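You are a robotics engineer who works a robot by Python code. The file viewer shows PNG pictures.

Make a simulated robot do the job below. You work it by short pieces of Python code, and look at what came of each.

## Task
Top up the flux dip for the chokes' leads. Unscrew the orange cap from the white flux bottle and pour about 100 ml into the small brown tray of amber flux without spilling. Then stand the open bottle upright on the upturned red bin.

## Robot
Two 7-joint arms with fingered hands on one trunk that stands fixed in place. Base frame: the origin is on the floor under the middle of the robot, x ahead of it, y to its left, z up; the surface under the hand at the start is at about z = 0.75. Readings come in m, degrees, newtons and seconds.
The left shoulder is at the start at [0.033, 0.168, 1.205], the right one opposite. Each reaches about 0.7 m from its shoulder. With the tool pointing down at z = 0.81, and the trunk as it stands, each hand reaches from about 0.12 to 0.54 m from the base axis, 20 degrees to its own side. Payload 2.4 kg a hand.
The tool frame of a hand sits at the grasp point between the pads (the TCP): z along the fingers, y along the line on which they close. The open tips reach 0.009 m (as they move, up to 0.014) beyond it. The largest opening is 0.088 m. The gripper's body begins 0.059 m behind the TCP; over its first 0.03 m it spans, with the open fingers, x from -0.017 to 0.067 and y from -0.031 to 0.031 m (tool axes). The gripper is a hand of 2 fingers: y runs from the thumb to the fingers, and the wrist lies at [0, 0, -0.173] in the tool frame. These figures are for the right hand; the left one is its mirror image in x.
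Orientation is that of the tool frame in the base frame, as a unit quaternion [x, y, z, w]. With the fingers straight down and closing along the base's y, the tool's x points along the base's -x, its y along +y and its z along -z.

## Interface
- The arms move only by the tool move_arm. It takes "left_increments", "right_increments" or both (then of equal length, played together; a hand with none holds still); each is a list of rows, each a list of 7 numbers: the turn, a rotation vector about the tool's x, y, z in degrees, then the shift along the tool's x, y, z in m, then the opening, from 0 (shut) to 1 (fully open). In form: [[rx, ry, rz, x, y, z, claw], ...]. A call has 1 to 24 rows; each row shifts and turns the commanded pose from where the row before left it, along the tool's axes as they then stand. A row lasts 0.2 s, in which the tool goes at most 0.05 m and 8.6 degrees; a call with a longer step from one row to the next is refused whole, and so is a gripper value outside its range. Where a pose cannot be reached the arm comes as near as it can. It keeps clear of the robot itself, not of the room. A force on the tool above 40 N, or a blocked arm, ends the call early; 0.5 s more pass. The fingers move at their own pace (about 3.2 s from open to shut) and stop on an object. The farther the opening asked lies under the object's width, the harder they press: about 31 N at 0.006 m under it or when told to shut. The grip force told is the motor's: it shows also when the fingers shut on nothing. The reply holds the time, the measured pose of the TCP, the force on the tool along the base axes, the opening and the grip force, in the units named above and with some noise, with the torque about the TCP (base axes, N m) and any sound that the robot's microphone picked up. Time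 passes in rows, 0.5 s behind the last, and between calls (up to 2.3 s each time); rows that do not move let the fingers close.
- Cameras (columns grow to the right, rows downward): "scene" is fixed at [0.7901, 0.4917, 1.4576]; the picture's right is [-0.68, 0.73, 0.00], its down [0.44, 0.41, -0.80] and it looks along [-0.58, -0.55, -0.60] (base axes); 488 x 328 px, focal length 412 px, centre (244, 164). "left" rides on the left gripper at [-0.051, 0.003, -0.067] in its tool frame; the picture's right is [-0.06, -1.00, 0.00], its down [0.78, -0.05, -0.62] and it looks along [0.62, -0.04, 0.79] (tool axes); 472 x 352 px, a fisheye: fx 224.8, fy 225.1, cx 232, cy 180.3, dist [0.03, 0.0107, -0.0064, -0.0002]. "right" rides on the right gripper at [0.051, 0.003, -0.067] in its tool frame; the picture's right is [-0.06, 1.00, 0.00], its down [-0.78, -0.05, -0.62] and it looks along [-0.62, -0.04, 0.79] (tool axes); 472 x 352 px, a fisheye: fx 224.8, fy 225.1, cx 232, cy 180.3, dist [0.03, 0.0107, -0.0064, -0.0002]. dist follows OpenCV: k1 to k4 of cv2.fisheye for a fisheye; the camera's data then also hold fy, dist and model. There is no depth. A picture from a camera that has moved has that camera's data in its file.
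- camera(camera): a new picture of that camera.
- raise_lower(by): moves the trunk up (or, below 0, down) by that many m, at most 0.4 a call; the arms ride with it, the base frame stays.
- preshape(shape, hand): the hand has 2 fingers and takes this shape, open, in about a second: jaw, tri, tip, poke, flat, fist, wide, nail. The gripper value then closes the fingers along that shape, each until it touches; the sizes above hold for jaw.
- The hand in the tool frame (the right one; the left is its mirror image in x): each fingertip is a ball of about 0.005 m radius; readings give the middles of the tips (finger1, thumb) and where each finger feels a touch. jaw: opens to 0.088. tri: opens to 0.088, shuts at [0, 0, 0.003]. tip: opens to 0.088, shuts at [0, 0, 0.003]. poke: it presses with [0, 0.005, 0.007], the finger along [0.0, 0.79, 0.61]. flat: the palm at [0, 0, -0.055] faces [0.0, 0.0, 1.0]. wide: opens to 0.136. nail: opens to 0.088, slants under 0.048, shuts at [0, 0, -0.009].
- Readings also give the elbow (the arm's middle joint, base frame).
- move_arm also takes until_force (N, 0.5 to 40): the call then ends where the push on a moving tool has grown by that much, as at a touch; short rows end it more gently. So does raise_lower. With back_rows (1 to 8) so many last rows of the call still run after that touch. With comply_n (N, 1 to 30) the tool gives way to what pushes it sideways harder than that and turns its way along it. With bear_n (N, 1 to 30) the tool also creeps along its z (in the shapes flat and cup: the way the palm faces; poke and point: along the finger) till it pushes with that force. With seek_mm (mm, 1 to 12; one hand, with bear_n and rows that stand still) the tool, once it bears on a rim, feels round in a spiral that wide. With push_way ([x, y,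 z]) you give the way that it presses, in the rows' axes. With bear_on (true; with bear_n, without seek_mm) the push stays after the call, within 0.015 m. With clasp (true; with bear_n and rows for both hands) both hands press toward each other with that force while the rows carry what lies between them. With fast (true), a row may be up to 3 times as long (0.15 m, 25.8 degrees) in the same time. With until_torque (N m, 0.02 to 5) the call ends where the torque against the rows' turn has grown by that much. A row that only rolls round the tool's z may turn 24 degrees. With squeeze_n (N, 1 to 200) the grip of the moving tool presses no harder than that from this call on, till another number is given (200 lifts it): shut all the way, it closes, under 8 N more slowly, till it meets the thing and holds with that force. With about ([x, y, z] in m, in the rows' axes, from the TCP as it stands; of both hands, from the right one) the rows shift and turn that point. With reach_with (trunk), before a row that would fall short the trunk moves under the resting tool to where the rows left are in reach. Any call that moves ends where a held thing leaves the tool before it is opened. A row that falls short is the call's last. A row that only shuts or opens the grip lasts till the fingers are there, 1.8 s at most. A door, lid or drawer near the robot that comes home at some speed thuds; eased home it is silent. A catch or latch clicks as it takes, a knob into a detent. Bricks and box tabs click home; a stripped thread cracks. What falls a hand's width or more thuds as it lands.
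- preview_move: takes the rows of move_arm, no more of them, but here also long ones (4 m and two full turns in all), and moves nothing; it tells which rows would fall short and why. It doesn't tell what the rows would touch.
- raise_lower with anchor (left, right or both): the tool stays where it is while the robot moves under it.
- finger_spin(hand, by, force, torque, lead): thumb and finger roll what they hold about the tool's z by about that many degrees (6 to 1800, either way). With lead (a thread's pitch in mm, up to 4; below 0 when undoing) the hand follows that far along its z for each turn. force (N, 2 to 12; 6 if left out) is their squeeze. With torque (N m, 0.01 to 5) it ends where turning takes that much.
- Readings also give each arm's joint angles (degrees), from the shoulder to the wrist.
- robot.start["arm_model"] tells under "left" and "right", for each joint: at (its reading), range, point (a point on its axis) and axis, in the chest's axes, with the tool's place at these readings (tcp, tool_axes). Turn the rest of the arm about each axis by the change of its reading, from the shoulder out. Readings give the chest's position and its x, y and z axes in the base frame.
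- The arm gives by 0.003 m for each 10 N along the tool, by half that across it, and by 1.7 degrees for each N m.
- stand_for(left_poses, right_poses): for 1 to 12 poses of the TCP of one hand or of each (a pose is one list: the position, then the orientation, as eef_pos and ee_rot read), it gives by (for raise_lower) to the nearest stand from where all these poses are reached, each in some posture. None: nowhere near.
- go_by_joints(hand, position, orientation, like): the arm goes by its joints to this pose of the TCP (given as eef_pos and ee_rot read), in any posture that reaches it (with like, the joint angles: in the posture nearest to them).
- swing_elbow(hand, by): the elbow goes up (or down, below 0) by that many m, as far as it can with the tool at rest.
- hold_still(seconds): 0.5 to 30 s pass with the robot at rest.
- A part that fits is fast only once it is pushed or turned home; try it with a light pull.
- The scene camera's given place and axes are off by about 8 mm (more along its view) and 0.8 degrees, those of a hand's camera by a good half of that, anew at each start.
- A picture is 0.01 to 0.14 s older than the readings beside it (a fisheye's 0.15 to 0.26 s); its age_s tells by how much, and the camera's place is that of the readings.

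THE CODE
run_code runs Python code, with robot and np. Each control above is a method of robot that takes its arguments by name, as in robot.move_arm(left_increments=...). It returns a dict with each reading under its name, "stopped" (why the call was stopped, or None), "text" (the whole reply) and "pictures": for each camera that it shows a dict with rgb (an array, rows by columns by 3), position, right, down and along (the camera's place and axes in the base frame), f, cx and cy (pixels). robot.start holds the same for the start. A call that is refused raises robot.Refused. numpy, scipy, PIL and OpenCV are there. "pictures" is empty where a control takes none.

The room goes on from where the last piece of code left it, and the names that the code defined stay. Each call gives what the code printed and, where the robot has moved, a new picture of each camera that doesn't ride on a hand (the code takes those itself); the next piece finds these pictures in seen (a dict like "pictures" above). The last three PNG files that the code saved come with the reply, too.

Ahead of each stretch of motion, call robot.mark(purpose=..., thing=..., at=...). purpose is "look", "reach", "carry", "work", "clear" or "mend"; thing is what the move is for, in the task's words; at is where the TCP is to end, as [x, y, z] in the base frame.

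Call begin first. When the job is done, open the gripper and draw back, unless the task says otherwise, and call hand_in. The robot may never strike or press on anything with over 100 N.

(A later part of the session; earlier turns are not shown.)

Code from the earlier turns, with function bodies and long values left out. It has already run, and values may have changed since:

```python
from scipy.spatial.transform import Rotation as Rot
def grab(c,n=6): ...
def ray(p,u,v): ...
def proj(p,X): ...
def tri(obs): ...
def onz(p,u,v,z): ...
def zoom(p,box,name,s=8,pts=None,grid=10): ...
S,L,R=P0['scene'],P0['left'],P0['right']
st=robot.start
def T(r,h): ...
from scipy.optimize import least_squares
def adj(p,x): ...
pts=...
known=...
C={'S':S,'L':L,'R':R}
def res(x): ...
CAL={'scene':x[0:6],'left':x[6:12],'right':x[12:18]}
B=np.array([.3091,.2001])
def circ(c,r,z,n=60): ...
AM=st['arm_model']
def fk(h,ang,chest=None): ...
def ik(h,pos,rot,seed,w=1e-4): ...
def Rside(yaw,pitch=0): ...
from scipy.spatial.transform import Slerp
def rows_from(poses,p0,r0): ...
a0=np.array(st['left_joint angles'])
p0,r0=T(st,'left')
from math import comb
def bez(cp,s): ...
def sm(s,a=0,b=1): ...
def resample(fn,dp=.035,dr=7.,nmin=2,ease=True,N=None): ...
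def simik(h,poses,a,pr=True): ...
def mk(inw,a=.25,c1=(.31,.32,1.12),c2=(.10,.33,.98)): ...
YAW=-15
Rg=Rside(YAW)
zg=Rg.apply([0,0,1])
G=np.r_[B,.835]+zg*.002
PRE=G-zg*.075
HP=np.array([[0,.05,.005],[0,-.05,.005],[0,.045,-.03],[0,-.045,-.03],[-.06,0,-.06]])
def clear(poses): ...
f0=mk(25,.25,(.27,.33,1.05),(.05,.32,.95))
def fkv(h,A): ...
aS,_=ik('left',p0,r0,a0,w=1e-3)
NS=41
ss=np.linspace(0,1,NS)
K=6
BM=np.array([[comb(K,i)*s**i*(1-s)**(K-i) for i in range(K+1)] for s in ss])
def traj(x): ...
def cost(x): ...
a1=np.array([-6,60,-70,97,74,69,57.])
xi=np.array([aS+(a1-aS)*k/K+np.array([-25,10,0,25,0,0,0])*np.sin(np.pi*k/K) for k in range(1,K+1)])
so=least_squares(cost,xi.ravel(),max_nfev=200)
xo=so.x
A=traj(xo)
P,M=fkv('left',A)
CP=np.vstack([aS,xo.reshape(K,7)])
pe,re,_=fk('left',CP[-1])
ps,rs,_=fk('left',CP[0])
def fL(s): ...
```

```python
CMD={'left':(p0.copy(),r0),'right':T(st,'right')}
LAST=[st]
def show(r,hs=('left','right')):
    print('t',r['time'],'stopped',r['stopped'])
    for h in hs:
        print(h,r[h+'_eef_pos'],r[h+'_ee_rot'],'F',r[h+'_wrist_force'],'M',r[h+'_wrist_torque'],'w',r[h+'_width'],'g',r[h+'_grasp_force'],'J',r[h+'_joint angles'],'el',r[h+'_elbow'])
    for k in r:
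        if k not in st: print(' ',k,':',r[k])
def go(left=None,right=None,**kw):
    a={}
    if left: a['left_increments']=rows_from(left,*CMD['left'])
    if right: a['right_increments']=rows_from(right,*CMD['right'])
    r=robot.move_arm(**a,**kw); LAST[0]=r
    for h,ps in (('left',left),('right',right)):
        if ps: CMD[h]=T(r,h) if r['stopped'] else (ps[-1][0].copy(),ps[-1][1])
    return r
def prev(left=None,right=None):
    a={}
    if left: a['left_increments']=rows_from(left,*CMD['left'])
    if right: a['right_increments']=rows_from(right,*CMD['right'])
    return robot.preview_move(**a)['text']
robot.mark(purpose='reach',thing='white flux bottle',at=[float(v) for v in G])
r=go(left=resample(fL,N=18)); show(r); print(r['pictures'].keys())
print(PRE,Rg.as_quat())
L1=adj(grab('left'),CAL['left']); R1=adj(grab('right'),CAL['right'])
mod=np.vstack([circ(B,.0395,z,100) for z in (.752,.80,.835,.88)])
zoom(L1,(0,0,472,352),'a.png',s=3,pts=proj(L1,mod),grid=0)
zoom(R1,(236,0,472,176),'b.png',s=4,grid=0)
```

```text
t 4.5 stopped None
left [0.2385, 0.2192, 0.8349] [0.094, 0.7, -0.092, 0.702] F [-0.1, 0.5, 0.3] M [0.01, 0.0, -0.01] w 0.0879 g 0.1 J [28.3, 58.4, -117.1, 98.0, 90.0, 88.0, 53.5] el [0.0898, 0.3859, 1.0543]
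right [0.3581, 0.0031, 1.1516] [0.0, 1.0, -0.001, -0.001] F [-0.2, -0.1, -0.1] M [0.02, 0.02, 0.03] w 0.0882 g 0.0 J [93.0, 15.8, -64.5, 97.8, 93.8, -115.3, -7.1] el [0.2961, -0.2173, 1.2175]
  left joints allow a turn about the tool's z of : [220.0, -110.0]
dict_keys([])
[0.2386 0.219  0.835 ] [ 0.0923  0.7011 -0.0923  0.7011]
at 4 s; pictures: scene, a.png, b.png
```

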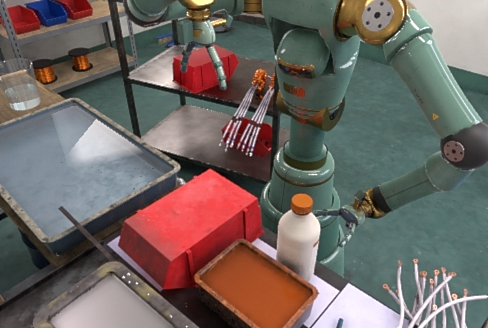

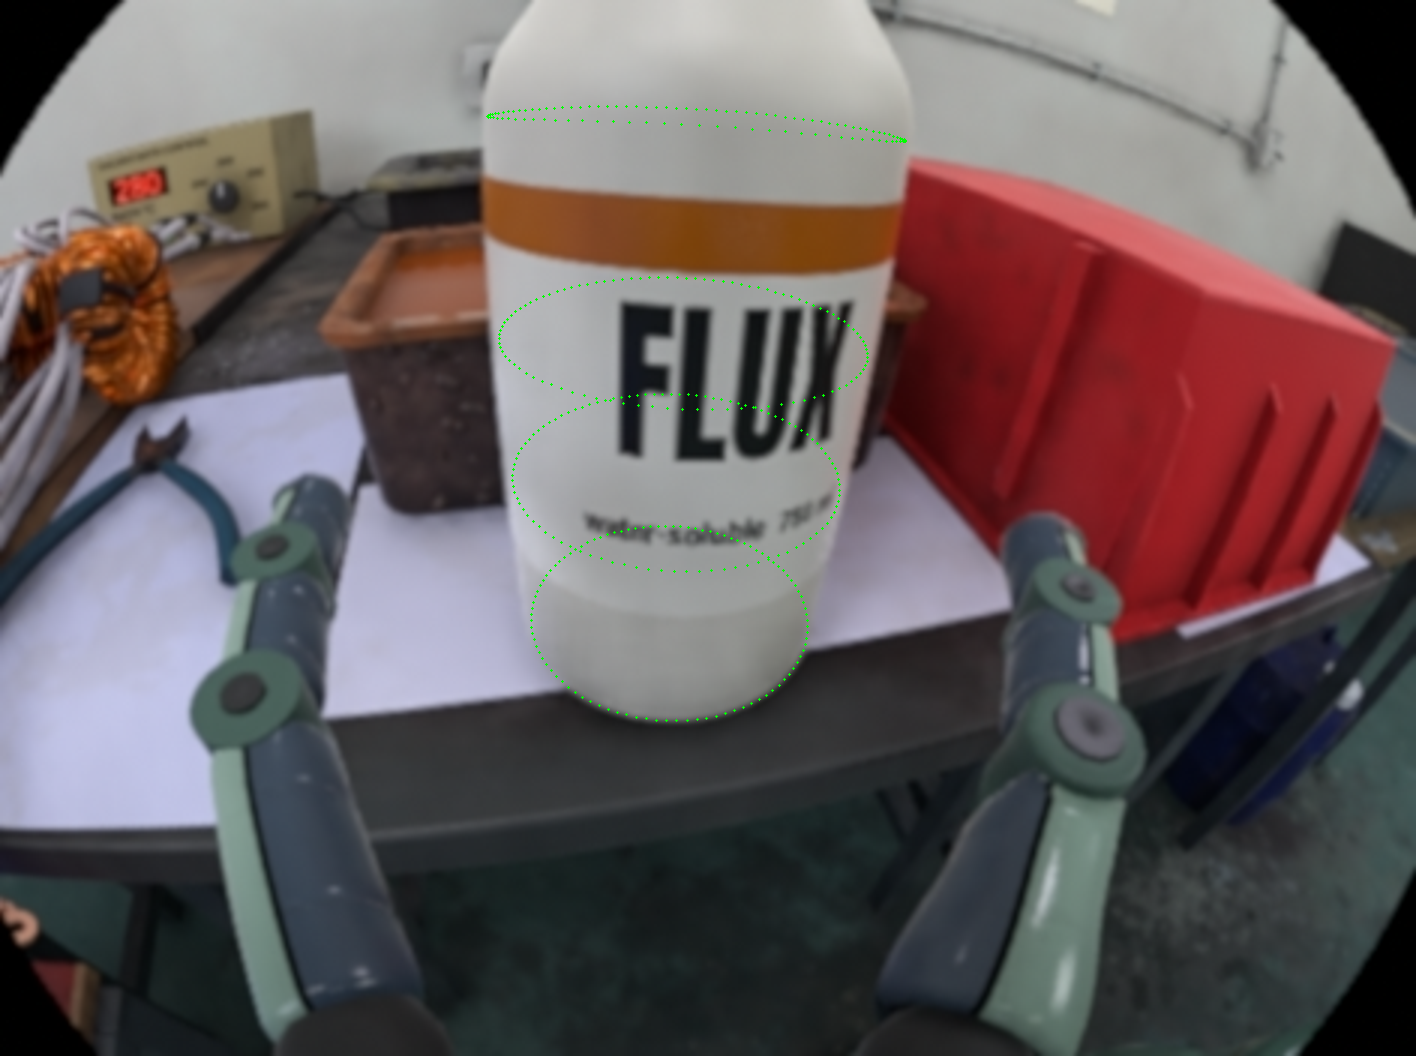

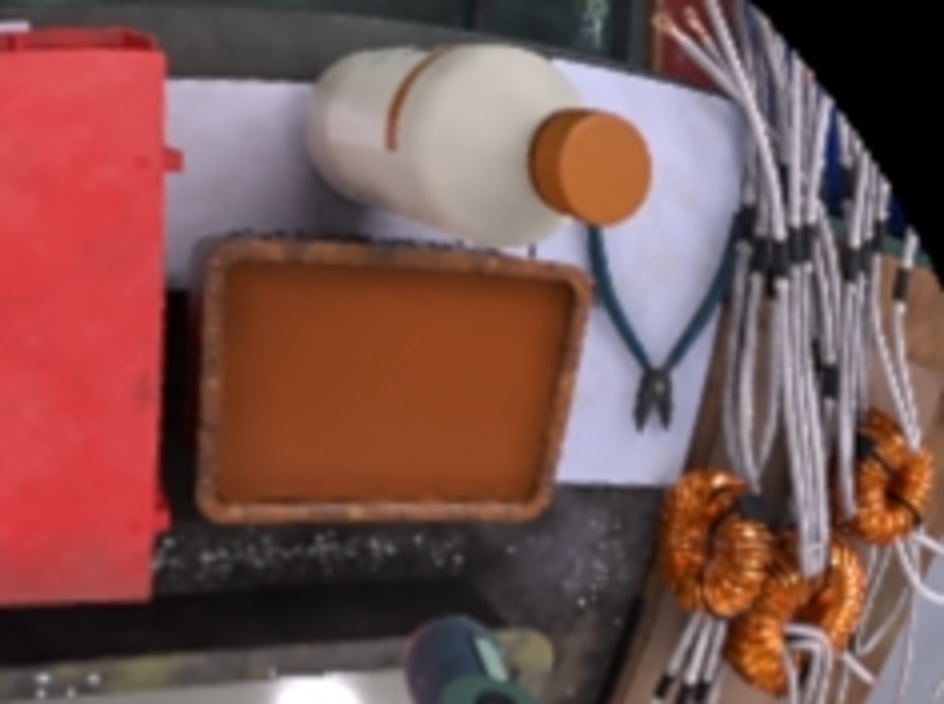

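```python
pL,qL=T(LAST[0],'left')
def hdir(p,u,v):
    o,d=ray(p,u,v); return o[:2],np.arctan2(d[1],d[0])
for (u1,v1),(u2,v2) in [((481/3-.33,200/3),(902/3-.33,225/3)),((497/3-.33,450/3),(862/3-.33,420/3))]:
    o,a1_=hdir(L1,u1,v1); _,a2_=hdir(L1,u2,v2); m=(a1_+a2_)/2; D=np.linalg.norm(B-o)
    c=o+D*np.array([np.cos(m),np.sin(m)]); print('centre',c,'r',D*np.sin((a1_-a2_)/2),qL.inv().apply(np.r_[c,.835]-pL))
for uv in [(349/3-.33,505/3),(1002/3-.33,548/3)]:
    o,d=ray(L1,*uv); o=qL.inv().apply(o-pL); d=qL.inv().apply(d); print(o+d*(0-o[0])/d[0])
def Rdown(yaw): return Rot.from_euler('z',yaw,degrees=True)*Rot.from_quat([0,1,0,0])
pr0,rr0=CMD['right']
CAPG=np.r_[B,.944]
Y0=-130
def fR(s): return bez([pr0,(.335,.12,1.09),np.r_[B,1.05],np.r_[B,.985]],s),Rdown(Y0*s),1-.3*sm(s)
poses=resample(fR,dr=8); print(len(poses))
aR=simik('right',poses,np.array(st['right_joint angles']))
rows=rows_from(poses,pr0,rr0)
print(robot.preview_move(right_increments=rows+[[0,0,0,0,0,.041,.7],[0,0,-140,0,0,0,.7],[0,0,-140,0,0,0,.7],[0,0,-20,0,0,0,.7],[0,0,-20,0,0,0,.7]])['text'])
print(robot.preview_move(right_increments=rows+[[0,0,0,0,0,.041,.7]]+[[0,0,15,0,0,0,.7]]*4)['text'])
```

```text
centre [0.3091 0.2   ] r 0.041361309925949365 [ 0.0001 -0.0002  0.0731]
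centre [0.3093 0.2007] r 0.041609509796358246 [0.0001 0.0006 0.0731]
[0.     0.0438 0.0021]
[ 0.     -0.0443  0.0004]
19
   [0.3568 0.01   1.1478] [  93.   14.  -65.   96.   93. -114.   -5.] 0.0 [ 0.3002 -0.2113  1.2165]
   [0.3541 0.0234 1.1407] [  92.   12.  -66.   96.   92. -113.    1.] 0.0 [ 0.3018 -0.201   1.214 ]
   [0.3499 0.0428 1.1305] [  92.    9.  -68.   94.   91. -112.   11.] 0.0 [ 0.3033 -0.1855  1.2101]
   [0.3458 0.0614 1.1206] [  91.    6.  -69.   93.   89. -111.   19.] 0.0 [ 0.3039 -0.1703  1.2063]
   [0.3417 0.079  1.111 ] [  90.    3.  -71.   91.   88. -109.   28.] 0.0 [ 0.3036 -0.1554  1.2024]
   [0.3378 0.0956 1.1016] [  90.   -0.  -72.   89.   86. -108.   36.] 0.0 [ 0.3025 -0.141   1.1984]
   [0.3339 0.1112 1.0923] [  89.   -3.  -73.   87.   85. -107.   44.] 0.0 [ 0.3006 -0.1273  1.1944]
   [0.3302 0.1258 1.0832] [  88.   -6.  -74.   85.   83. -106.   52.] 0.0 [ 0.2982 -0.1144  1.1902]
   [0.3266 0.1392 1.0741] [  87.   -8.  -75.   82.   82. -105.   60.] 0.0 [ 0.2952 -0.1023  1.1859]
   [0.3233 0.1514 1.065 ] [  86.  -11.  -76.   80.   81. -104.   68.] 0.0 [ 0.2918 -0.0912  1.1814]
   [0.3203 0.1624 1.0558] [  85.  -13.  -76.   78.   79. -103.   75.] 0.0 [ 0.2881 -0.0812  1.1768]
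   [0.3175 0.1721 1.0465] [  84.  -15.  -77.   76.   78. -102.   83.] 0.0 [ 0.2843 -0.0723  1.1719]
   [0.3151 0.1804 1.037 ] [  83.  -17.  -78.   74.   76. -101.   90.] 0.0 [ 0.2805 -0.0645  1.1668]
   [0.313  0.1874 1.0273] [  81.  -18.  -79.   72.   75. -101.   97.] 0.0 [ 0.2768 -0.0581  1.1614]
   [0.3114 0.1929 1.0173] [  80.  -19.  -79.   71.   73. -100.  104.] 0.0 [ 0.2733 -0.0529  1.1556]
   [0.3101 0.1968 1.007 ] [ 79. -20. -80.  69.  72. -99. 112.] 0.0 [ 0.2702 -0.0492  1.1495]
   [0.3094 0.1993 0.9962] [ 77. -21. -80.  68.  70. -98. 119.] 0.0 [ 0.2674 -0.0469  1.143 ]
   [0.3091 0.2    0.9888] [ 76. -21. -81.  68.  69. -98. 123.] 0.0 [ 0.2657 -0.0462  1.1383]
   [0.3091 0.2001 0.985 ] [ 75. -21. -81.  68.  69. -97. 126.] 0.0 [ 0.265  -0.0461  1.1359]
right hand would fall short: row 24 (row 24: joint 2, 7 at its end (1 is at the shoulder); short by 0.001 m and 19.0 degrees; another posture of the arm reaches the last pose; with reach_with the robot looks for a place from which the rows are in reach)
right fingertips at the last pose, as now bent (base frame): [[0.316, 0.151, 0.94], [0.299, 0.247, 0.941]]
right hand would fall short: row 24 (row 24: joint 2, 7 at its end (1 is at the shoulder); short by 0.001 m and 3.0 degrees; another posture of the arm reaches the last pose; with reach_with the robot looks for a place from which the rows are in reach)
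right fingertips at the last pose, as now bent (base frame): [[0.299, 0.151, 0.94], [0.316, 0.247, 0.941]]
at 4 s; pictures: scene
```

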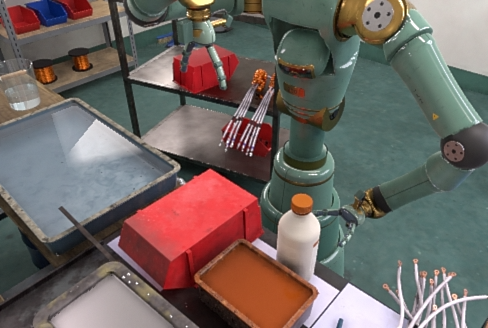

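```python
B=np.array([.3092,.2003])
G=np.r_[B,.835]+zg*.003
Y0=-158
def fR(s): return bez([pr0,(.335,.12,1.09),np.r_[B,1.05],np.r_[B,.985]],s),Rdown(Y0*s),1-.3*sm(s)
pr=resample(fR,dr=8.3); n=len(pr); print(n)
pl=[(PRE+(G-PRE)*sm((i+1)/14),Rg,1) for i in range(n)]
print(prev(pl,pr))
robot.mark(purpose='reach',thing='white flux bottle and its orange cap',at=[float(v) for v in G])
r=go(pl,pr); show(r); print(r['text'])
L2=adj(grab('left'),CAL['left']); R2=adj(grab('right'),CAL['right'])
zoom(L2,(0,0,472,352),'a.png',s=2,grid=0)
mod=np.vstack([circ(B,.019,.952),circ(B,.019,.933),circ(B,.041,.885,100)])
zoom(R2,(0,0,472,352),'b.png',s=3,pts=proj(R2,mod),grid=0)
```

```text
22
every row is in reach
left fingertips at the last pose, as now bent (base frame): [[0.326, 0.244, 0.836], [0.301, 0.149, 0.836]]
right fingertips at the last pose, as now bent (base frame): [[0.326, 0.154, 0.981], [0.289, 0.245, 0.982]]
t 9.9 stopped None
left [0.3116, 0.1975, 0.8362] [0.094, 0.7, -0.091, 0.702] F [0.1, 0.3, 1.3] M [-0.01, 0.02, 0.01] w 0.0879 g 0.1 J [34.7, 54.2, -111.6, 94.7, 96.1, 77.8, 53.7] el [0.1189, 0.3687, 1.0469]
right [0.308, 0.2002, 0.9854] [0.981, 0.193, -0.001, 0.001] F [0.0, 0.2, -0.3] M [-0.02, 0.0, 0.01] w 0.0623 g 0.0 J [88.7, -20.0, -96.2, 69.5, 87.9, -84.2, 157.6] el [0.276, -0.0512, 1.1877]
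  left joints allow a turn about the tool's z of : [230.0, -110.0]
  right joints allow a turn about the tool's z of : [10.0, -330.0]
time: 9.9
left_eef_pos: [0.3116, 0.1975, 0.8362]
left_ee_rot: [0.094, 0.7, -0.091, 0.702]
left_wrist_force: [0.1, 0.3, 1.3]
left_wrist_torque: [-0.01, 0.02, 0.01]
left_width: 0.0879
left_grasp_force: 0.1
left_shape: jaw
left_fingertips: [[-0.0002, 0.0488, 0.0028], [0.0, -0.0497, 0.0031]]
left_joint angles: [34.7, 54.2, -111.6, 94.7, 96.1, 77.8, 53.7]
left_elbow: [0.1189, 0.3687, 1.0469]
right_eef_pos: [0.308, 0.2002, 0.9854]
right_ee_rot: [0.981, 0.193, -0.001, 0.001]
right_wrist_force: [0.0, 0.2, -0.3]
right_wrist_torque: [-0.02, 0.0, 0.01]
right_width: 0.0623
right_grasp_force: 0.0
right_shape: jaw
right_fingertips: [[0.0005, 0.0363, 0.0043], [-0.0002, -0.037, 0.0029]]
right_joint angles: [88.7, -20.0, -96.2, 69.5, 87.9, -84.2, 157.6]
right_elbow: [0.276, -0.0512, 1.1877]
left joints allow a turn about the tool's z of: [230.0, -110.0]
right joints allow a turn about the tool's z of: [10.0, -330.0]
trunk travel left (down, up): [-0.435, 0.415]
chest position: [0.016, 0.0026, 1.2076]
chest axes: [[0.9986, -0.0001, -0.052], [0.0, 1.0, -0.002], [0.052, 0.002, 0.9986]]
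at 10 s; pictures: scene, a.png, b.png
```

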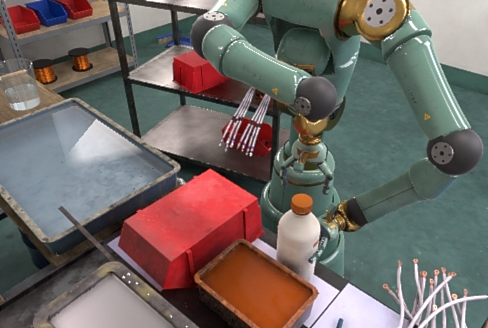

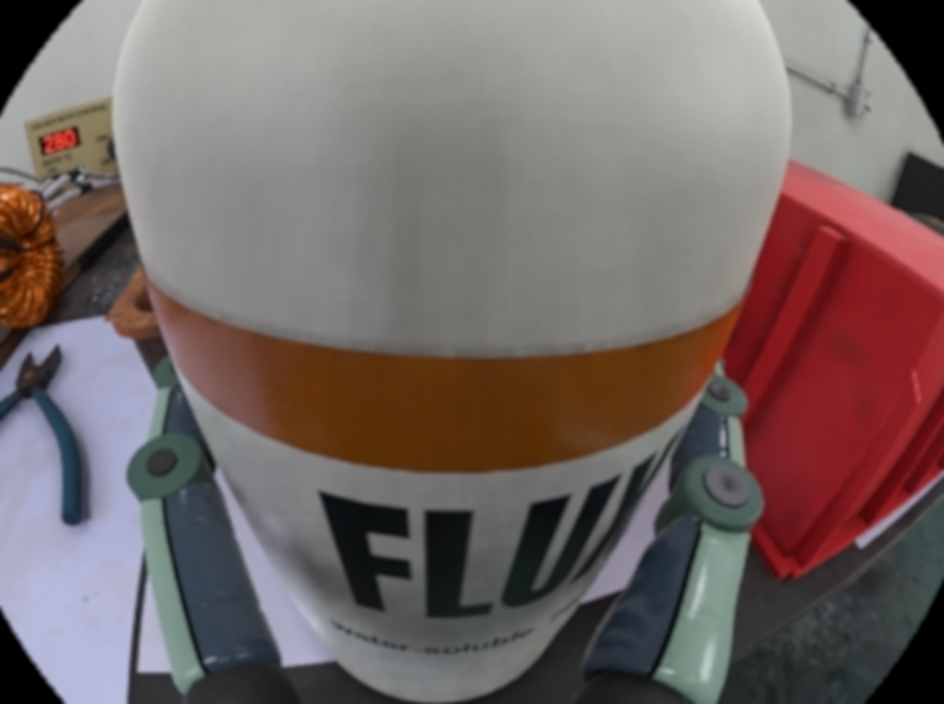

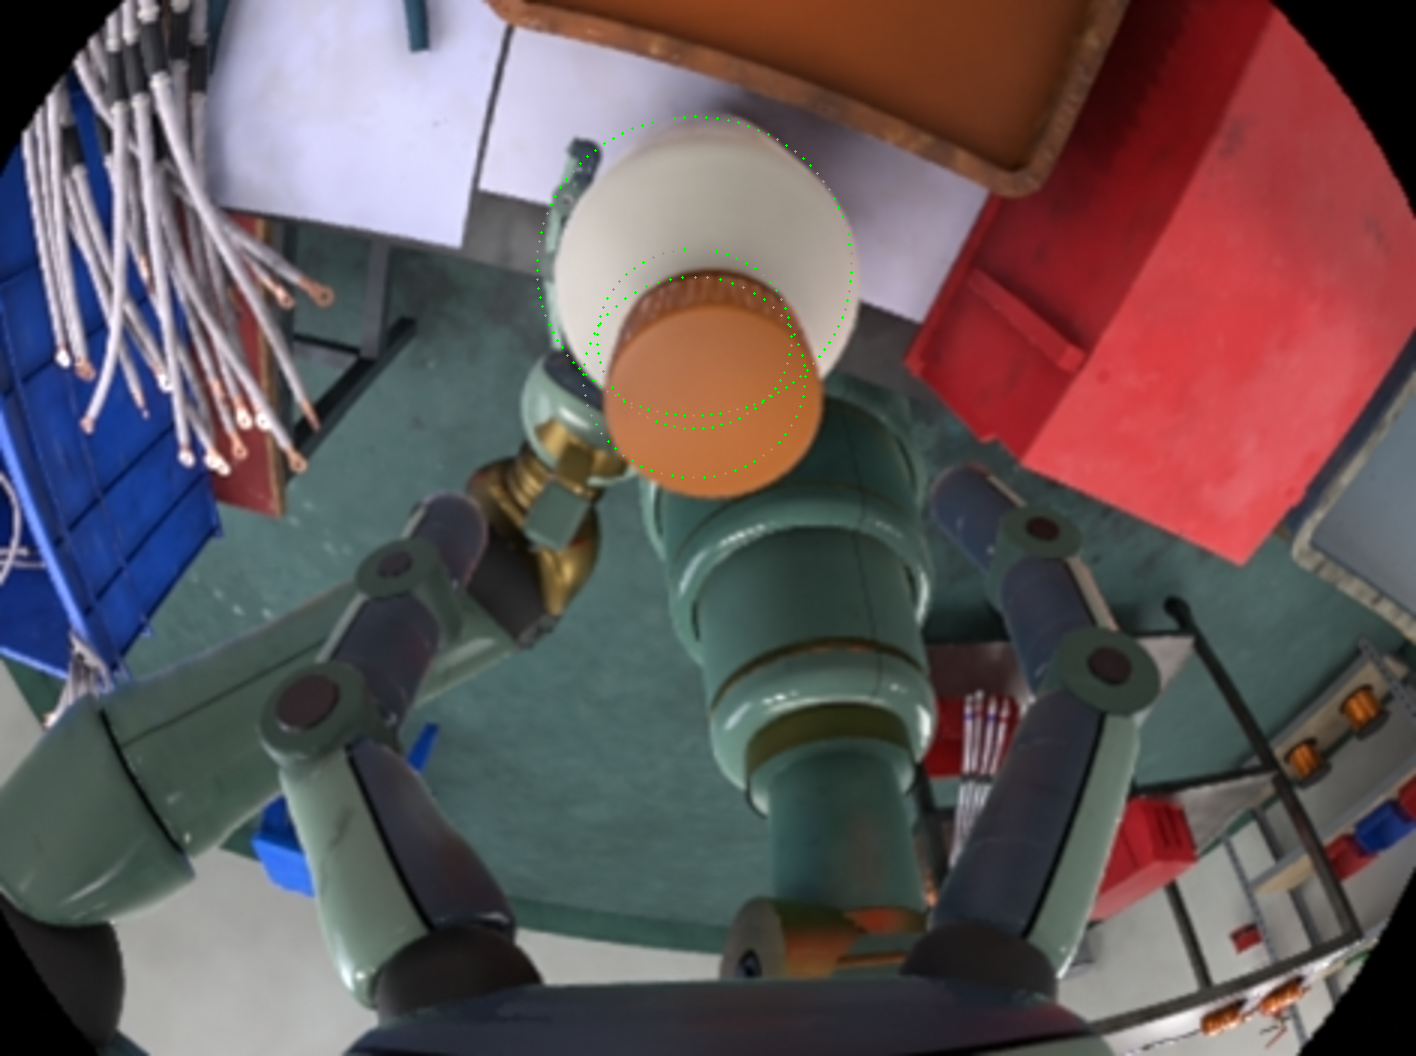

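```python
S2=adj(grab('scene'),CAL['scene'])
mod=np.vstack([circ(B,.0195,.952),circ(B,.0195,.932),circ(B,.040,.890,100),circ(B,.040,.752,100)])
zoom(S2,(250,140,370,300),'a.png',s=7,pts=proj(S2,mod),grid=0)
zoom(R2,(50,0,430,200),'b.png',s=4)
zoom(R2,(170,30,300,175),'c.png',s=7)
a=S['rgb'][188:220,285:318].astype(np.float32); b=S2['rgb'][188:220,285:318].astype(np.float32)
for im in (a,b):
    w=np.clip((im[...,0]-im[...,2]-30)/50,0,1); yy,xx=np.mgrid[:32,:33]; print((w*xx).sum()/w.sum(),(w*yy).sum()/w.sum())
print(R2['position'],T(r,'right')[1].inv().apply(R2['position']-T(r,'right')[0]))
```

```text
16.332594026007214 15.447339041189567
16.238190324155493 15.411280041982634
[0.3558 0.2158 1.0574] [ 0.05    0.0038 -0.0721]
at 10 s; pictures: a.png, b.png, c.png
```

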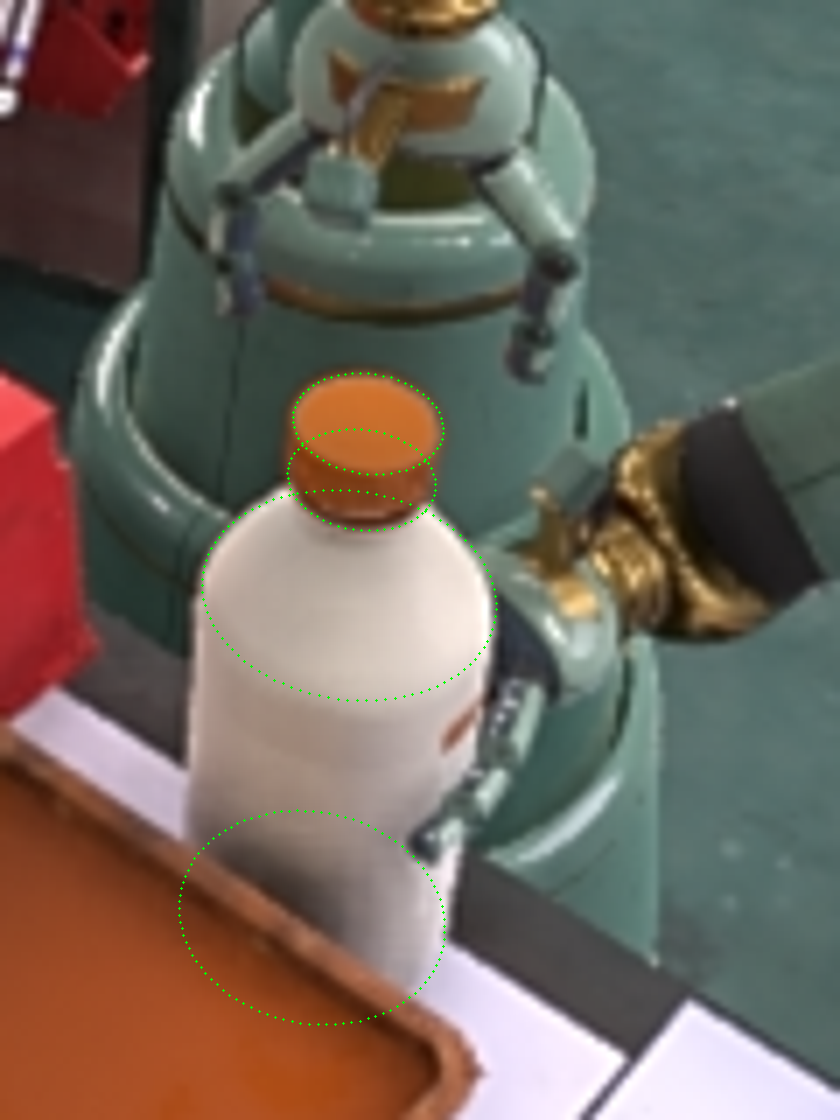

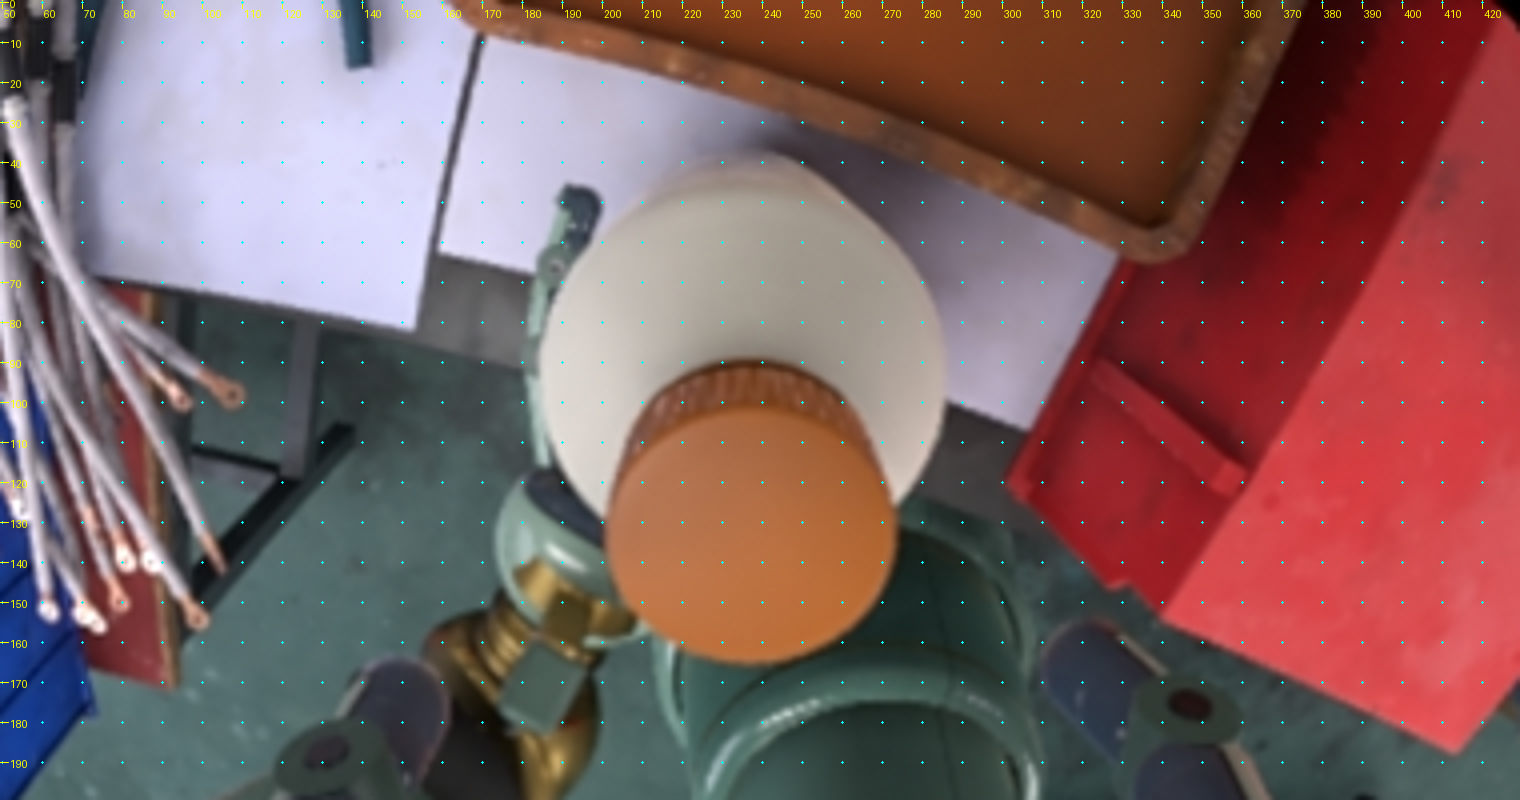

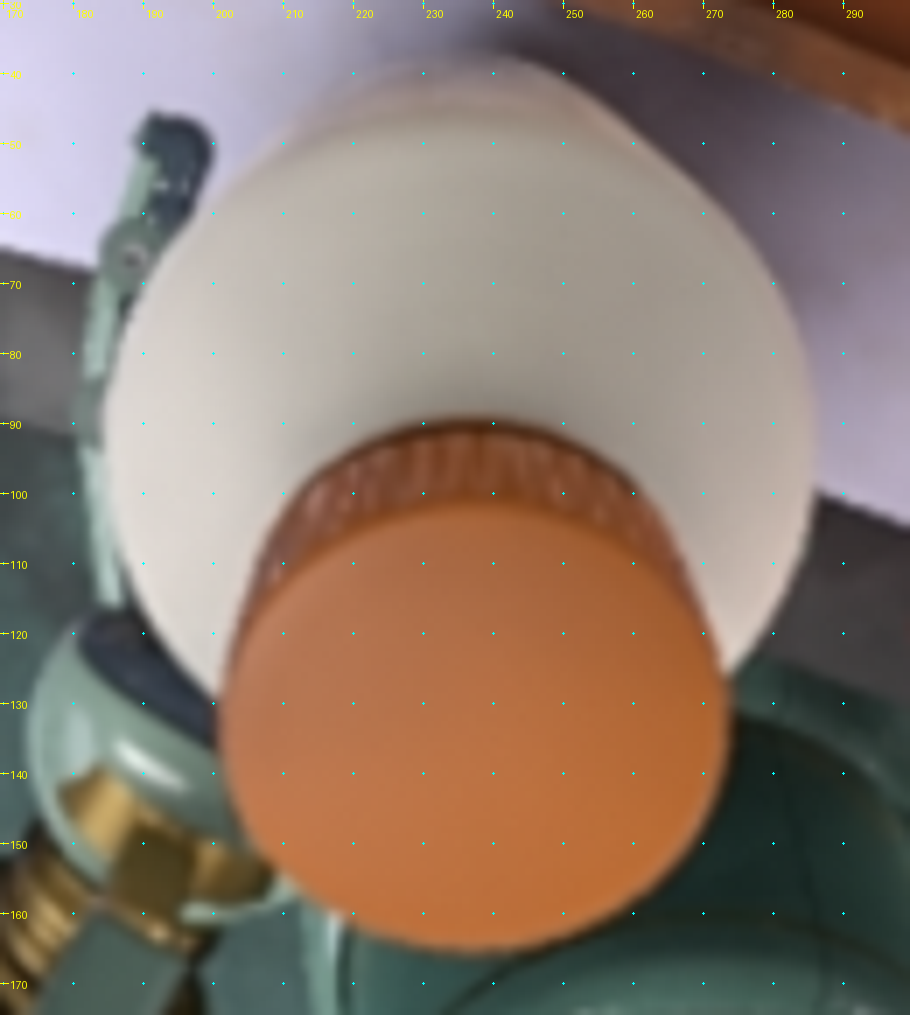

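```python
R2r=grab('right',2); L2r=grab('left',2)
pR,qR=T(r,'right'); pL2,qL2=T(r,'left')
print(R2r['position']-pR-qR.apply([.051,.003,-.067]),L2r['position']-pL2-qL2.apply([-.051,.003,-.067]))
for i in range(3): print(robot.camera(camera='right')['pictures']['right']['position'])
C['Q']=R2r
for n_,uv in dict(binNR=(413,187.5),binNL=(339.5,153.5),trNR=(338.5,56),pap1=(159,62.5),pap2=(153,81.7),plier=(139,16)).items(): pts[n_]['Q']=uv
pts['w1']=dict(S=(385,285.5),L=(192.5,90.5),R=(401,4.5),Q=(107,98))
pts['w2']=dict(S=(415,260.3),L=(187,135),Q=(98.5,153.5))
names=list(pts)
tR=pR+qR.apply(np.array(r['right_fingertips'])); tL=pL2+qL2.apply(np.array(r['left_fingertips']))
print(proj(S2,tR),proj(S2,tL),proj(R2,tR),proj(R2,tL))
kn=known+[('S',tR[0],(284,182),1),('S',tR[1],(325,191.5),1),('S',tL[0],(311.5,260),1),('Q',tL[0],(194.3,50.5),1.5),('Q',tR[0],(321,165),3),('Q',tR[1],(150,175),3)]
rim=[(200.7,133),(273.7,133),(237,165.7),(237,101.3),(210,154),(264.5,154.5),(210,113),(263,112)]
def res(x):
    cal={'S':x[0:6],'L':x[6:12],'R':x[12:18],'Q':x[12:18]}
    cs={k:adj(C[k],cal[k]) for k in cal}; e=x[-10:-1].reshape(3,3); rad=x[-1]
    for i,k in enumerate('LRQ'): cs[k]['position']=cs[k]['position']+e[i]
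    r=list(e.ravel()/.0008)
    for i,k in enumerate('SLR'):
        s=1 if k=='S' else .6
        r+=list(x[6*i:6*i+3]/(np.radians(.55)*s))+list(x[6*i+3:6*i+6]/(np.array([.005,.005,.008])*s))
    for j,n in enumerate(names):
        X=x[18+3*j:21+3*j]
        for k,uv in pts[n].items(): r+=list((proj(cs[k],X)[0]-uv)/.6)
    for k,X,uv,s in kn: r+=list((proj(cs[k],X)[0]-uv)/s)
    Z={n:x[20+3*j] for j,n in enumerate(names)}
    for g in [['binNR','binNL','binFL','binFR'],['trNR','trNL','trFR'],['pap1','pap2','pap3']]:
        m=np.mean([Z[n] for n in g]); r+=[(Z[n]-m)/.001 for n in g]
    for uv in rim: r.append((np.linalg.norm(onz(cs['Q'],*uv,x[20])-x[18:21])-rad)/.0004)
    return np.array(r)
x0=np.r_[np.zeros(18),np.concatenate([tri([(C[k],*uv) for k,uv in pts[n].items()])[0] for n in names]),np.zeros(9),.019]
so=least_squares(res,x0); x=so.x
print(so.cost); sd=np.sqrt(np.diag(np.linalg.inv(so.jac.T@so.jac)))
for i,k in enumerate('SLR'): print(k,np.degrees(x[6*i:6*i+3]),x[6*i+3:6*i+6])
for j,n in enumerate(names): print(n,x[18+3*j:21+3*j],sd[18+3*j:21+3*j])
print(x[-10:])
```

```text
[-0.0012 -0.0023  0.0016] [-0.0004  0.0003  0.0006]
[0.3552 0.2146 1.0539]
[0.3552 0.2146 1.0539]
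[0.3552 0.2146 1.0539]
[[284.1429 183.0741]
 [324.4893 191.5234]] [[309.9605 259.7408]
 [279.2356 228.3839]] [[317.0364 155.869 ]
 [143.8949 168.6826]] [[192.4557  48.035 ]
 [276.4928 101.5734]]
19.472642668615432
S [-0.2416  0.3876  0.3711] [ 0.0042  0.0034 -0.0084]
L [ 0.2833  0.0113 -0.244 ] [ 0.0022 -0.0006  0.0026]
R [-0.3722 -0.0397  0.1853] [-0.0022 -0.0011 -0.004 ]
cap [0.3086 0.1987 0.9524] [0.0007 0.0005 0.0012]
binNR [ 0.2806 -0.0797  0.8633] [0.001  0.0013 0.0017]
binNL [0.283  0.0704 0.8626] [0.0008 0.0008 0.0016]
binFL [0.5208 0.0669 0.8628] [0.0011 0.0012 0.0016]
binFR [ 0.518  -0.0849  0.8625] [0.0013 0.0015 0.0017]
trNR [0.3734 0.1045 0.821 ] [0.0007 0.0008 0.0017]
trNL [0.372  0.2822 0.8208] [0.0009 0.0009 0.0018]
trFR [0.4896 0.1075 0.8208] [0.0011 0.0011 0.0018]
pap1 [0.2871 0.2965 0.7495] [0.0011 0.0009 0.0023]
pap2 [0.258  0.2994 0.7496] [0.0012 0.001  0.0023]
plier [0.3438 0.3347 0.7564] [0.001  0.001  0.0024]
pap3 [ 0.5368 -0.1609  0.7492] [0.0016 0.0019 0.0023]
w1 [0.224  0.3625 0.7631] [0.0014 0.0012 0.0024]
w2 [0.117  0.3785 0.7584] [0.0025 0.0015 0.0031]
[-0.     -0.0002 -0.0001  0.0007  0.0004  0.0005  0.0006  0.0009 -0.0004  0.0186]
at 10 s; pictures: none, as the robot has not moved
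```

```python
CAL={'scene':x[0:6],'left':x[6:12],'right':x[12:18]}
CAPG=np.array([.309,.1993,.945])
pa,ra=CMD['right']
n=7
pr=[(pa+(CAPG-pa)*sm((i+1)/n),ra,.7-.12*(i+1)/n) for i in range(n)]
pl=[(G,Rg,0)]*n
robot.mark(purpose='reach',thing='orange cap (left hand grips the white flux bottle)',at=[float(v) for v in CAPG])
r=go(pl,pr); print(r['text'])
R3=adj(grab('right'),CAL['right']); S3=adj(grab('scene'),CAL['scene']); L3=adj(grab('left'),CAL['left'])
mod=np.vstack([circ(CAPG,.0186,.9524),circ(CAPG,.0186,.933)])
zoom(R3,(0,0,472,352),'b.png',s=3,pts=proj(R3,mod),grid=20)
zoom(S3,(250,140,370,300),'a.png',s=6,grid=0)
zoom(L3,(0,0,472,352),'c.png',s=2,grid=0)
```

```text
time: 11.7
left_eef_pos: [0.3115, 0.1972, 0.8362]
left_ee_rot: [0.093, 0.7, -0.091, 0.702]
left_wrist_force: [-0.8, -1.1, 1.6]
left_wrist_torque: [-0.04, 0.02, -0.02]
left_width: 0.07
left_grasp_force: 31.7
left_shape: jaw
left_fingertips: [[-0.0006, 0.0433, 0.0034], [-0.0008, -0.0373, 0.0038]]
left_touch: [[0.001, 0.0408, 0.0032], [0.0, -0.0357, 0.0035]]
left_joint angles: [34.7, 54.1, -111.5, 94.7, 96.1, 77.7, 53.8]
left_elbow: [0.1189, 0.3687, 1.0469]
right_eef_pos: [0.3059, 0.1984, 0.9455]
right_ee_rot: [0.981, 0.193, -0.001, 0.001]
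right_wrist_force: [-0.1, 0.1, 0.1]
right_wrist_torque: [0.02, 0.0, 0.01]
right_width: 0.0506
right_grasp_force: 0.1
right_shape: jaw
right_fingertips: [[-0.0001, 0.0303, 0.0038], [0.0002, -0.0306, 0.0025]]
right_joint angles: [83.7, -20.4, -99.9, 67.6, 84.5, -80.6, 157.0]
right_elbow: [0.2748, -0.0509, 1.1629]
left joints allow a turn about the tool's z of: [230.0, -110.0]
right joints allow a turn about the tool's z of: [10.0, -320.0]
trunk travel left (down, up): [-0.435, 0.415]
chest position: [0.016, 0.0024, 1.2076]
chest axes: [[0.9986, -0.0001, -0.052], [0.0001, 1.0, -0.0019], [0.052, 0.0018, 0.9986]]
at 12 s; pictures: scene, b.png, a.png, c.png
```

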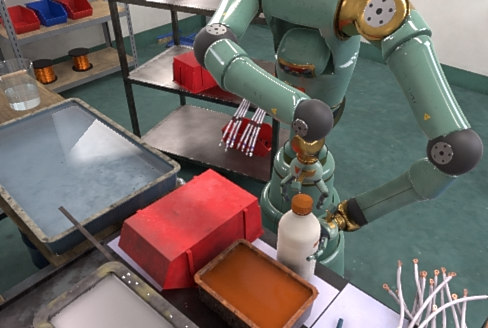

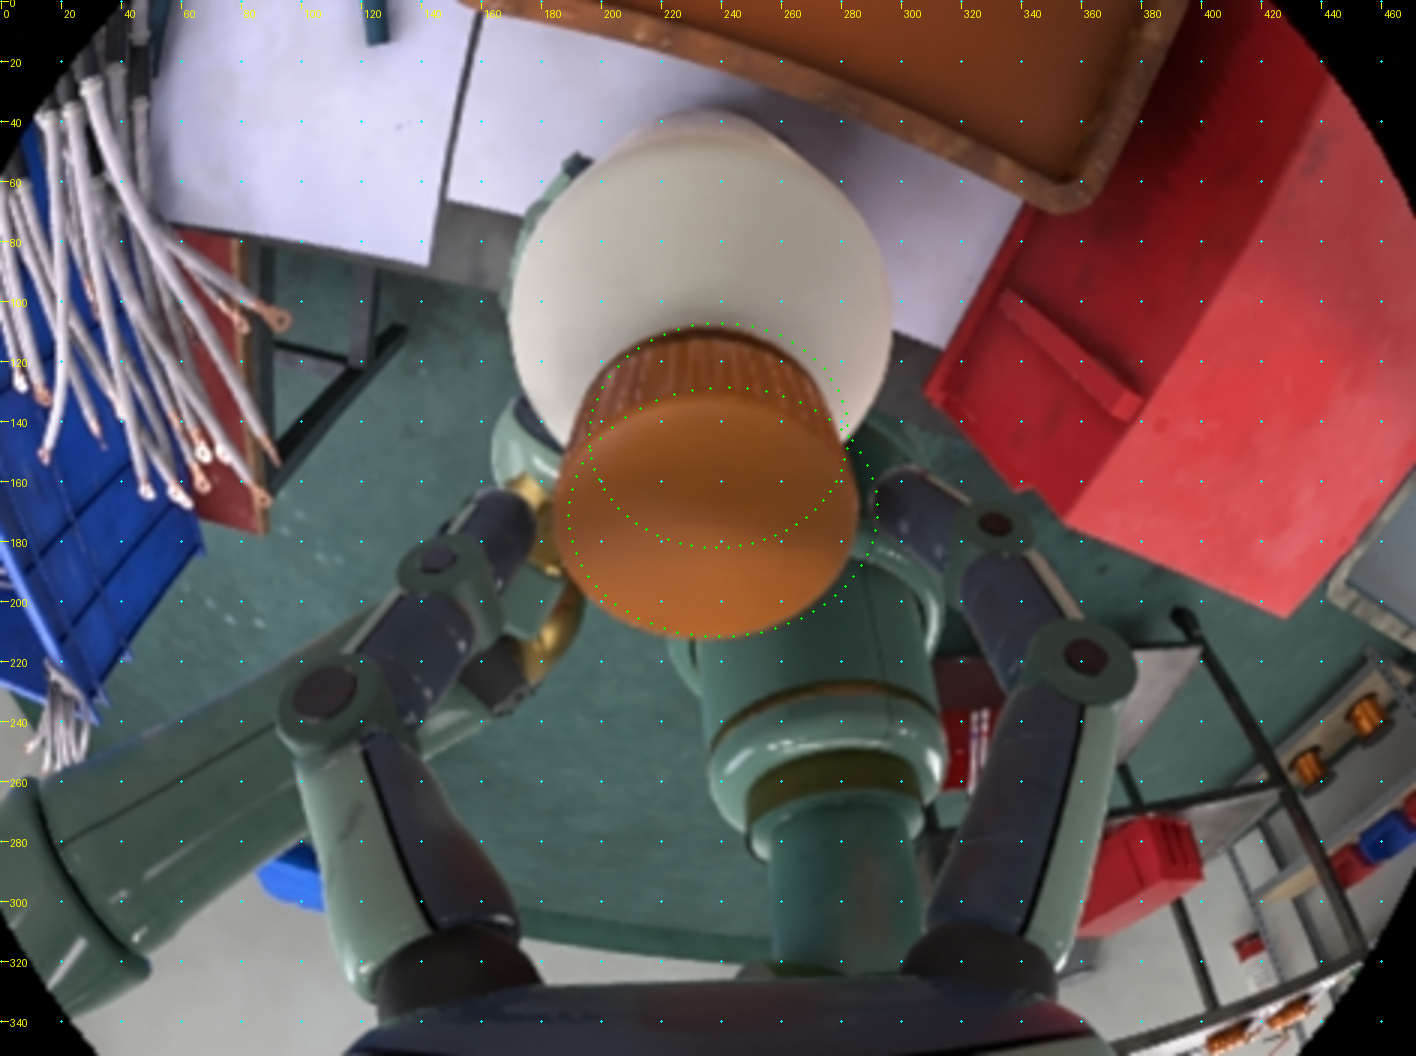

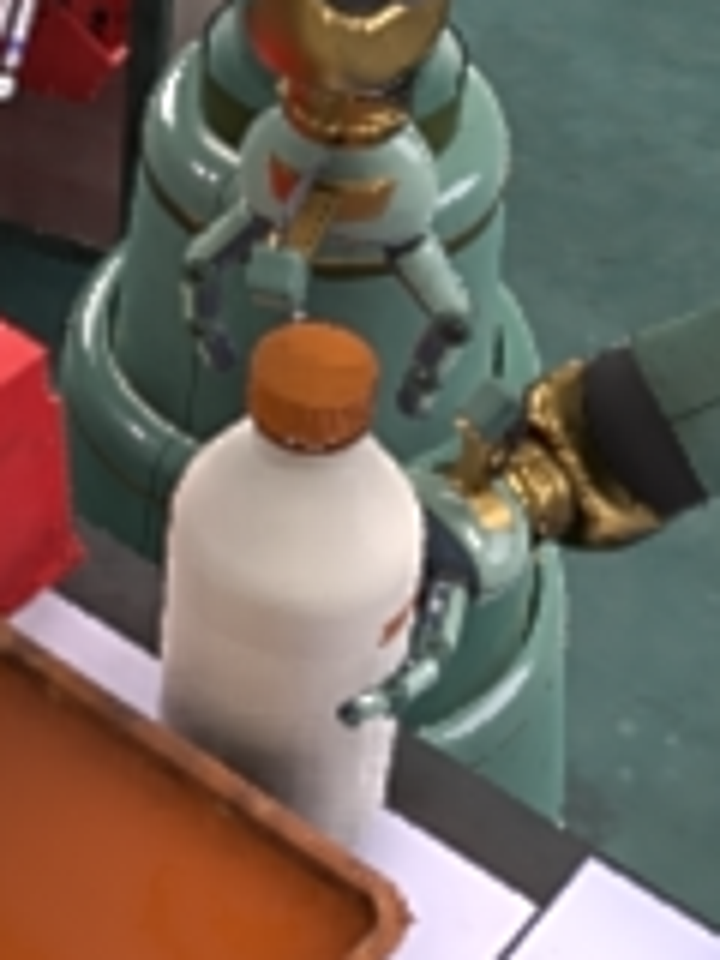

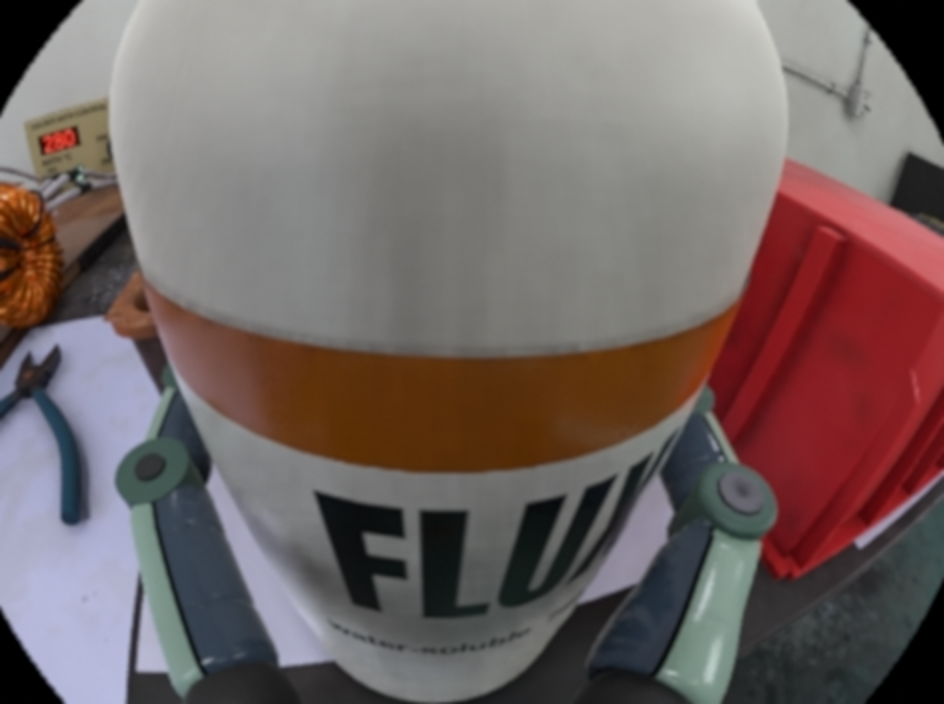

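```python
def toolcam(h,p):
    s=1 if h=='right' else -1
    raw={'right':R,'left':L}[h]; q=T(st,h)[1]
    c=dict(p); c['position']=np.array([.051*s,.003,-.067])
    for k in ('right','down','along'): c[k]=q.inv().apply(raw[k])
    return adj(c,CAL[h])
TL=toolcam('left',L3); TR=toolcam('right',R3)
def onx(p,u,v,xx=0):
    o,d=ray(p,u,v); return o+d*(xx-o[0])/d[0]
def axis_in_tool(TL,e1,e2,rad):
    an=[]
    for u,v in (e1,e2):
        o,d=ray(TL,u,v); an.append(np.arctan2(d[1],d[2]))
    m=np.mean(an); D=rad/np.sin(abs(an[0]-an[1])/2); return o[1]+D*np.sin(m),o[2]+D*np.cos(m)
for rad in (.039,.040,.041):
    print(rad,axis_in_tool(TL,(146/2,280/2),(746/2,285/2),rad),axis_in_tool(TL,(185/2,392/2),(701/2,392/2),rad))
for uv in [(205,485),(240,570),(275,665),(655,520),(620,590),(588,665),(150,467),(738,490)]: print(uv,onx(TL,uv[0]/2,uv[1]/2))
# cap in the right tool frame
im=R3['rgb'].astype(float)
rim=[(184.3,172),(286,171),(234,213),(235,130.5),(198,199),(272,198)]
def f(v): return [np.linalg.norm(onz(TR,*uv,v[2])[:2]-v[:2])-.0186 for uv in rim]
s=least_squares(f,[0,0,-.007]); print('cap in tool',s.x,s.fun)
print(proj(TR,np.array(r['right_fingertips'])))
zoom(R3,(130,90,340,230),'a.png',s=6,pts=proj(TR,np.vstack([r['right_fingertips'],circ(s.x,.0186,s.x[2])])))
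```

```text
0.039 (np.float64(0.0020570289107093584), np.float64(-0.004576510127051958)) (np.float64(0.001960665243230405), np.float64(-0.004883233463412143))
0.04 (np.float64(0.0020898531282188184), np.float64(-0.0030377718404345153)) (np.float64(0.001991018597471174), np.float64(-0.0033523598777270083))
0.041 (np.float64(0.0021226773457282775), np.float64(-0.0014990335538170863)) (np.float64(0.002021371951711943), np.float64(-0.001821486292041874))
(205, 485) [ 0.      0.0341 -0.0318]
(240, 570) [ 0.      0.0246 -0.0436]
(275, 665) [ 0.      0.0176 -0.0542]
(655, 520) [ 0.     -0.0287 -0.0336]
(620, 590) [ 0.     -0.0213 -0.0436]
(588, 665) [ 0.     -0.0159 -0.0526]
(150, 467) [ 0.      0.0448 -0.0303]
(738, 490) [ 0.     -0.0451 -0.0292]
cap in tool [ 0.0043 -0.0013 -0.0047] [-0.      0.0001  0.0005  0.0001 -0.0002 -0.0004]
[[310.967  169.1177]
 [165.2306 177.9853]]
at 12 s; pictures: a.png
```

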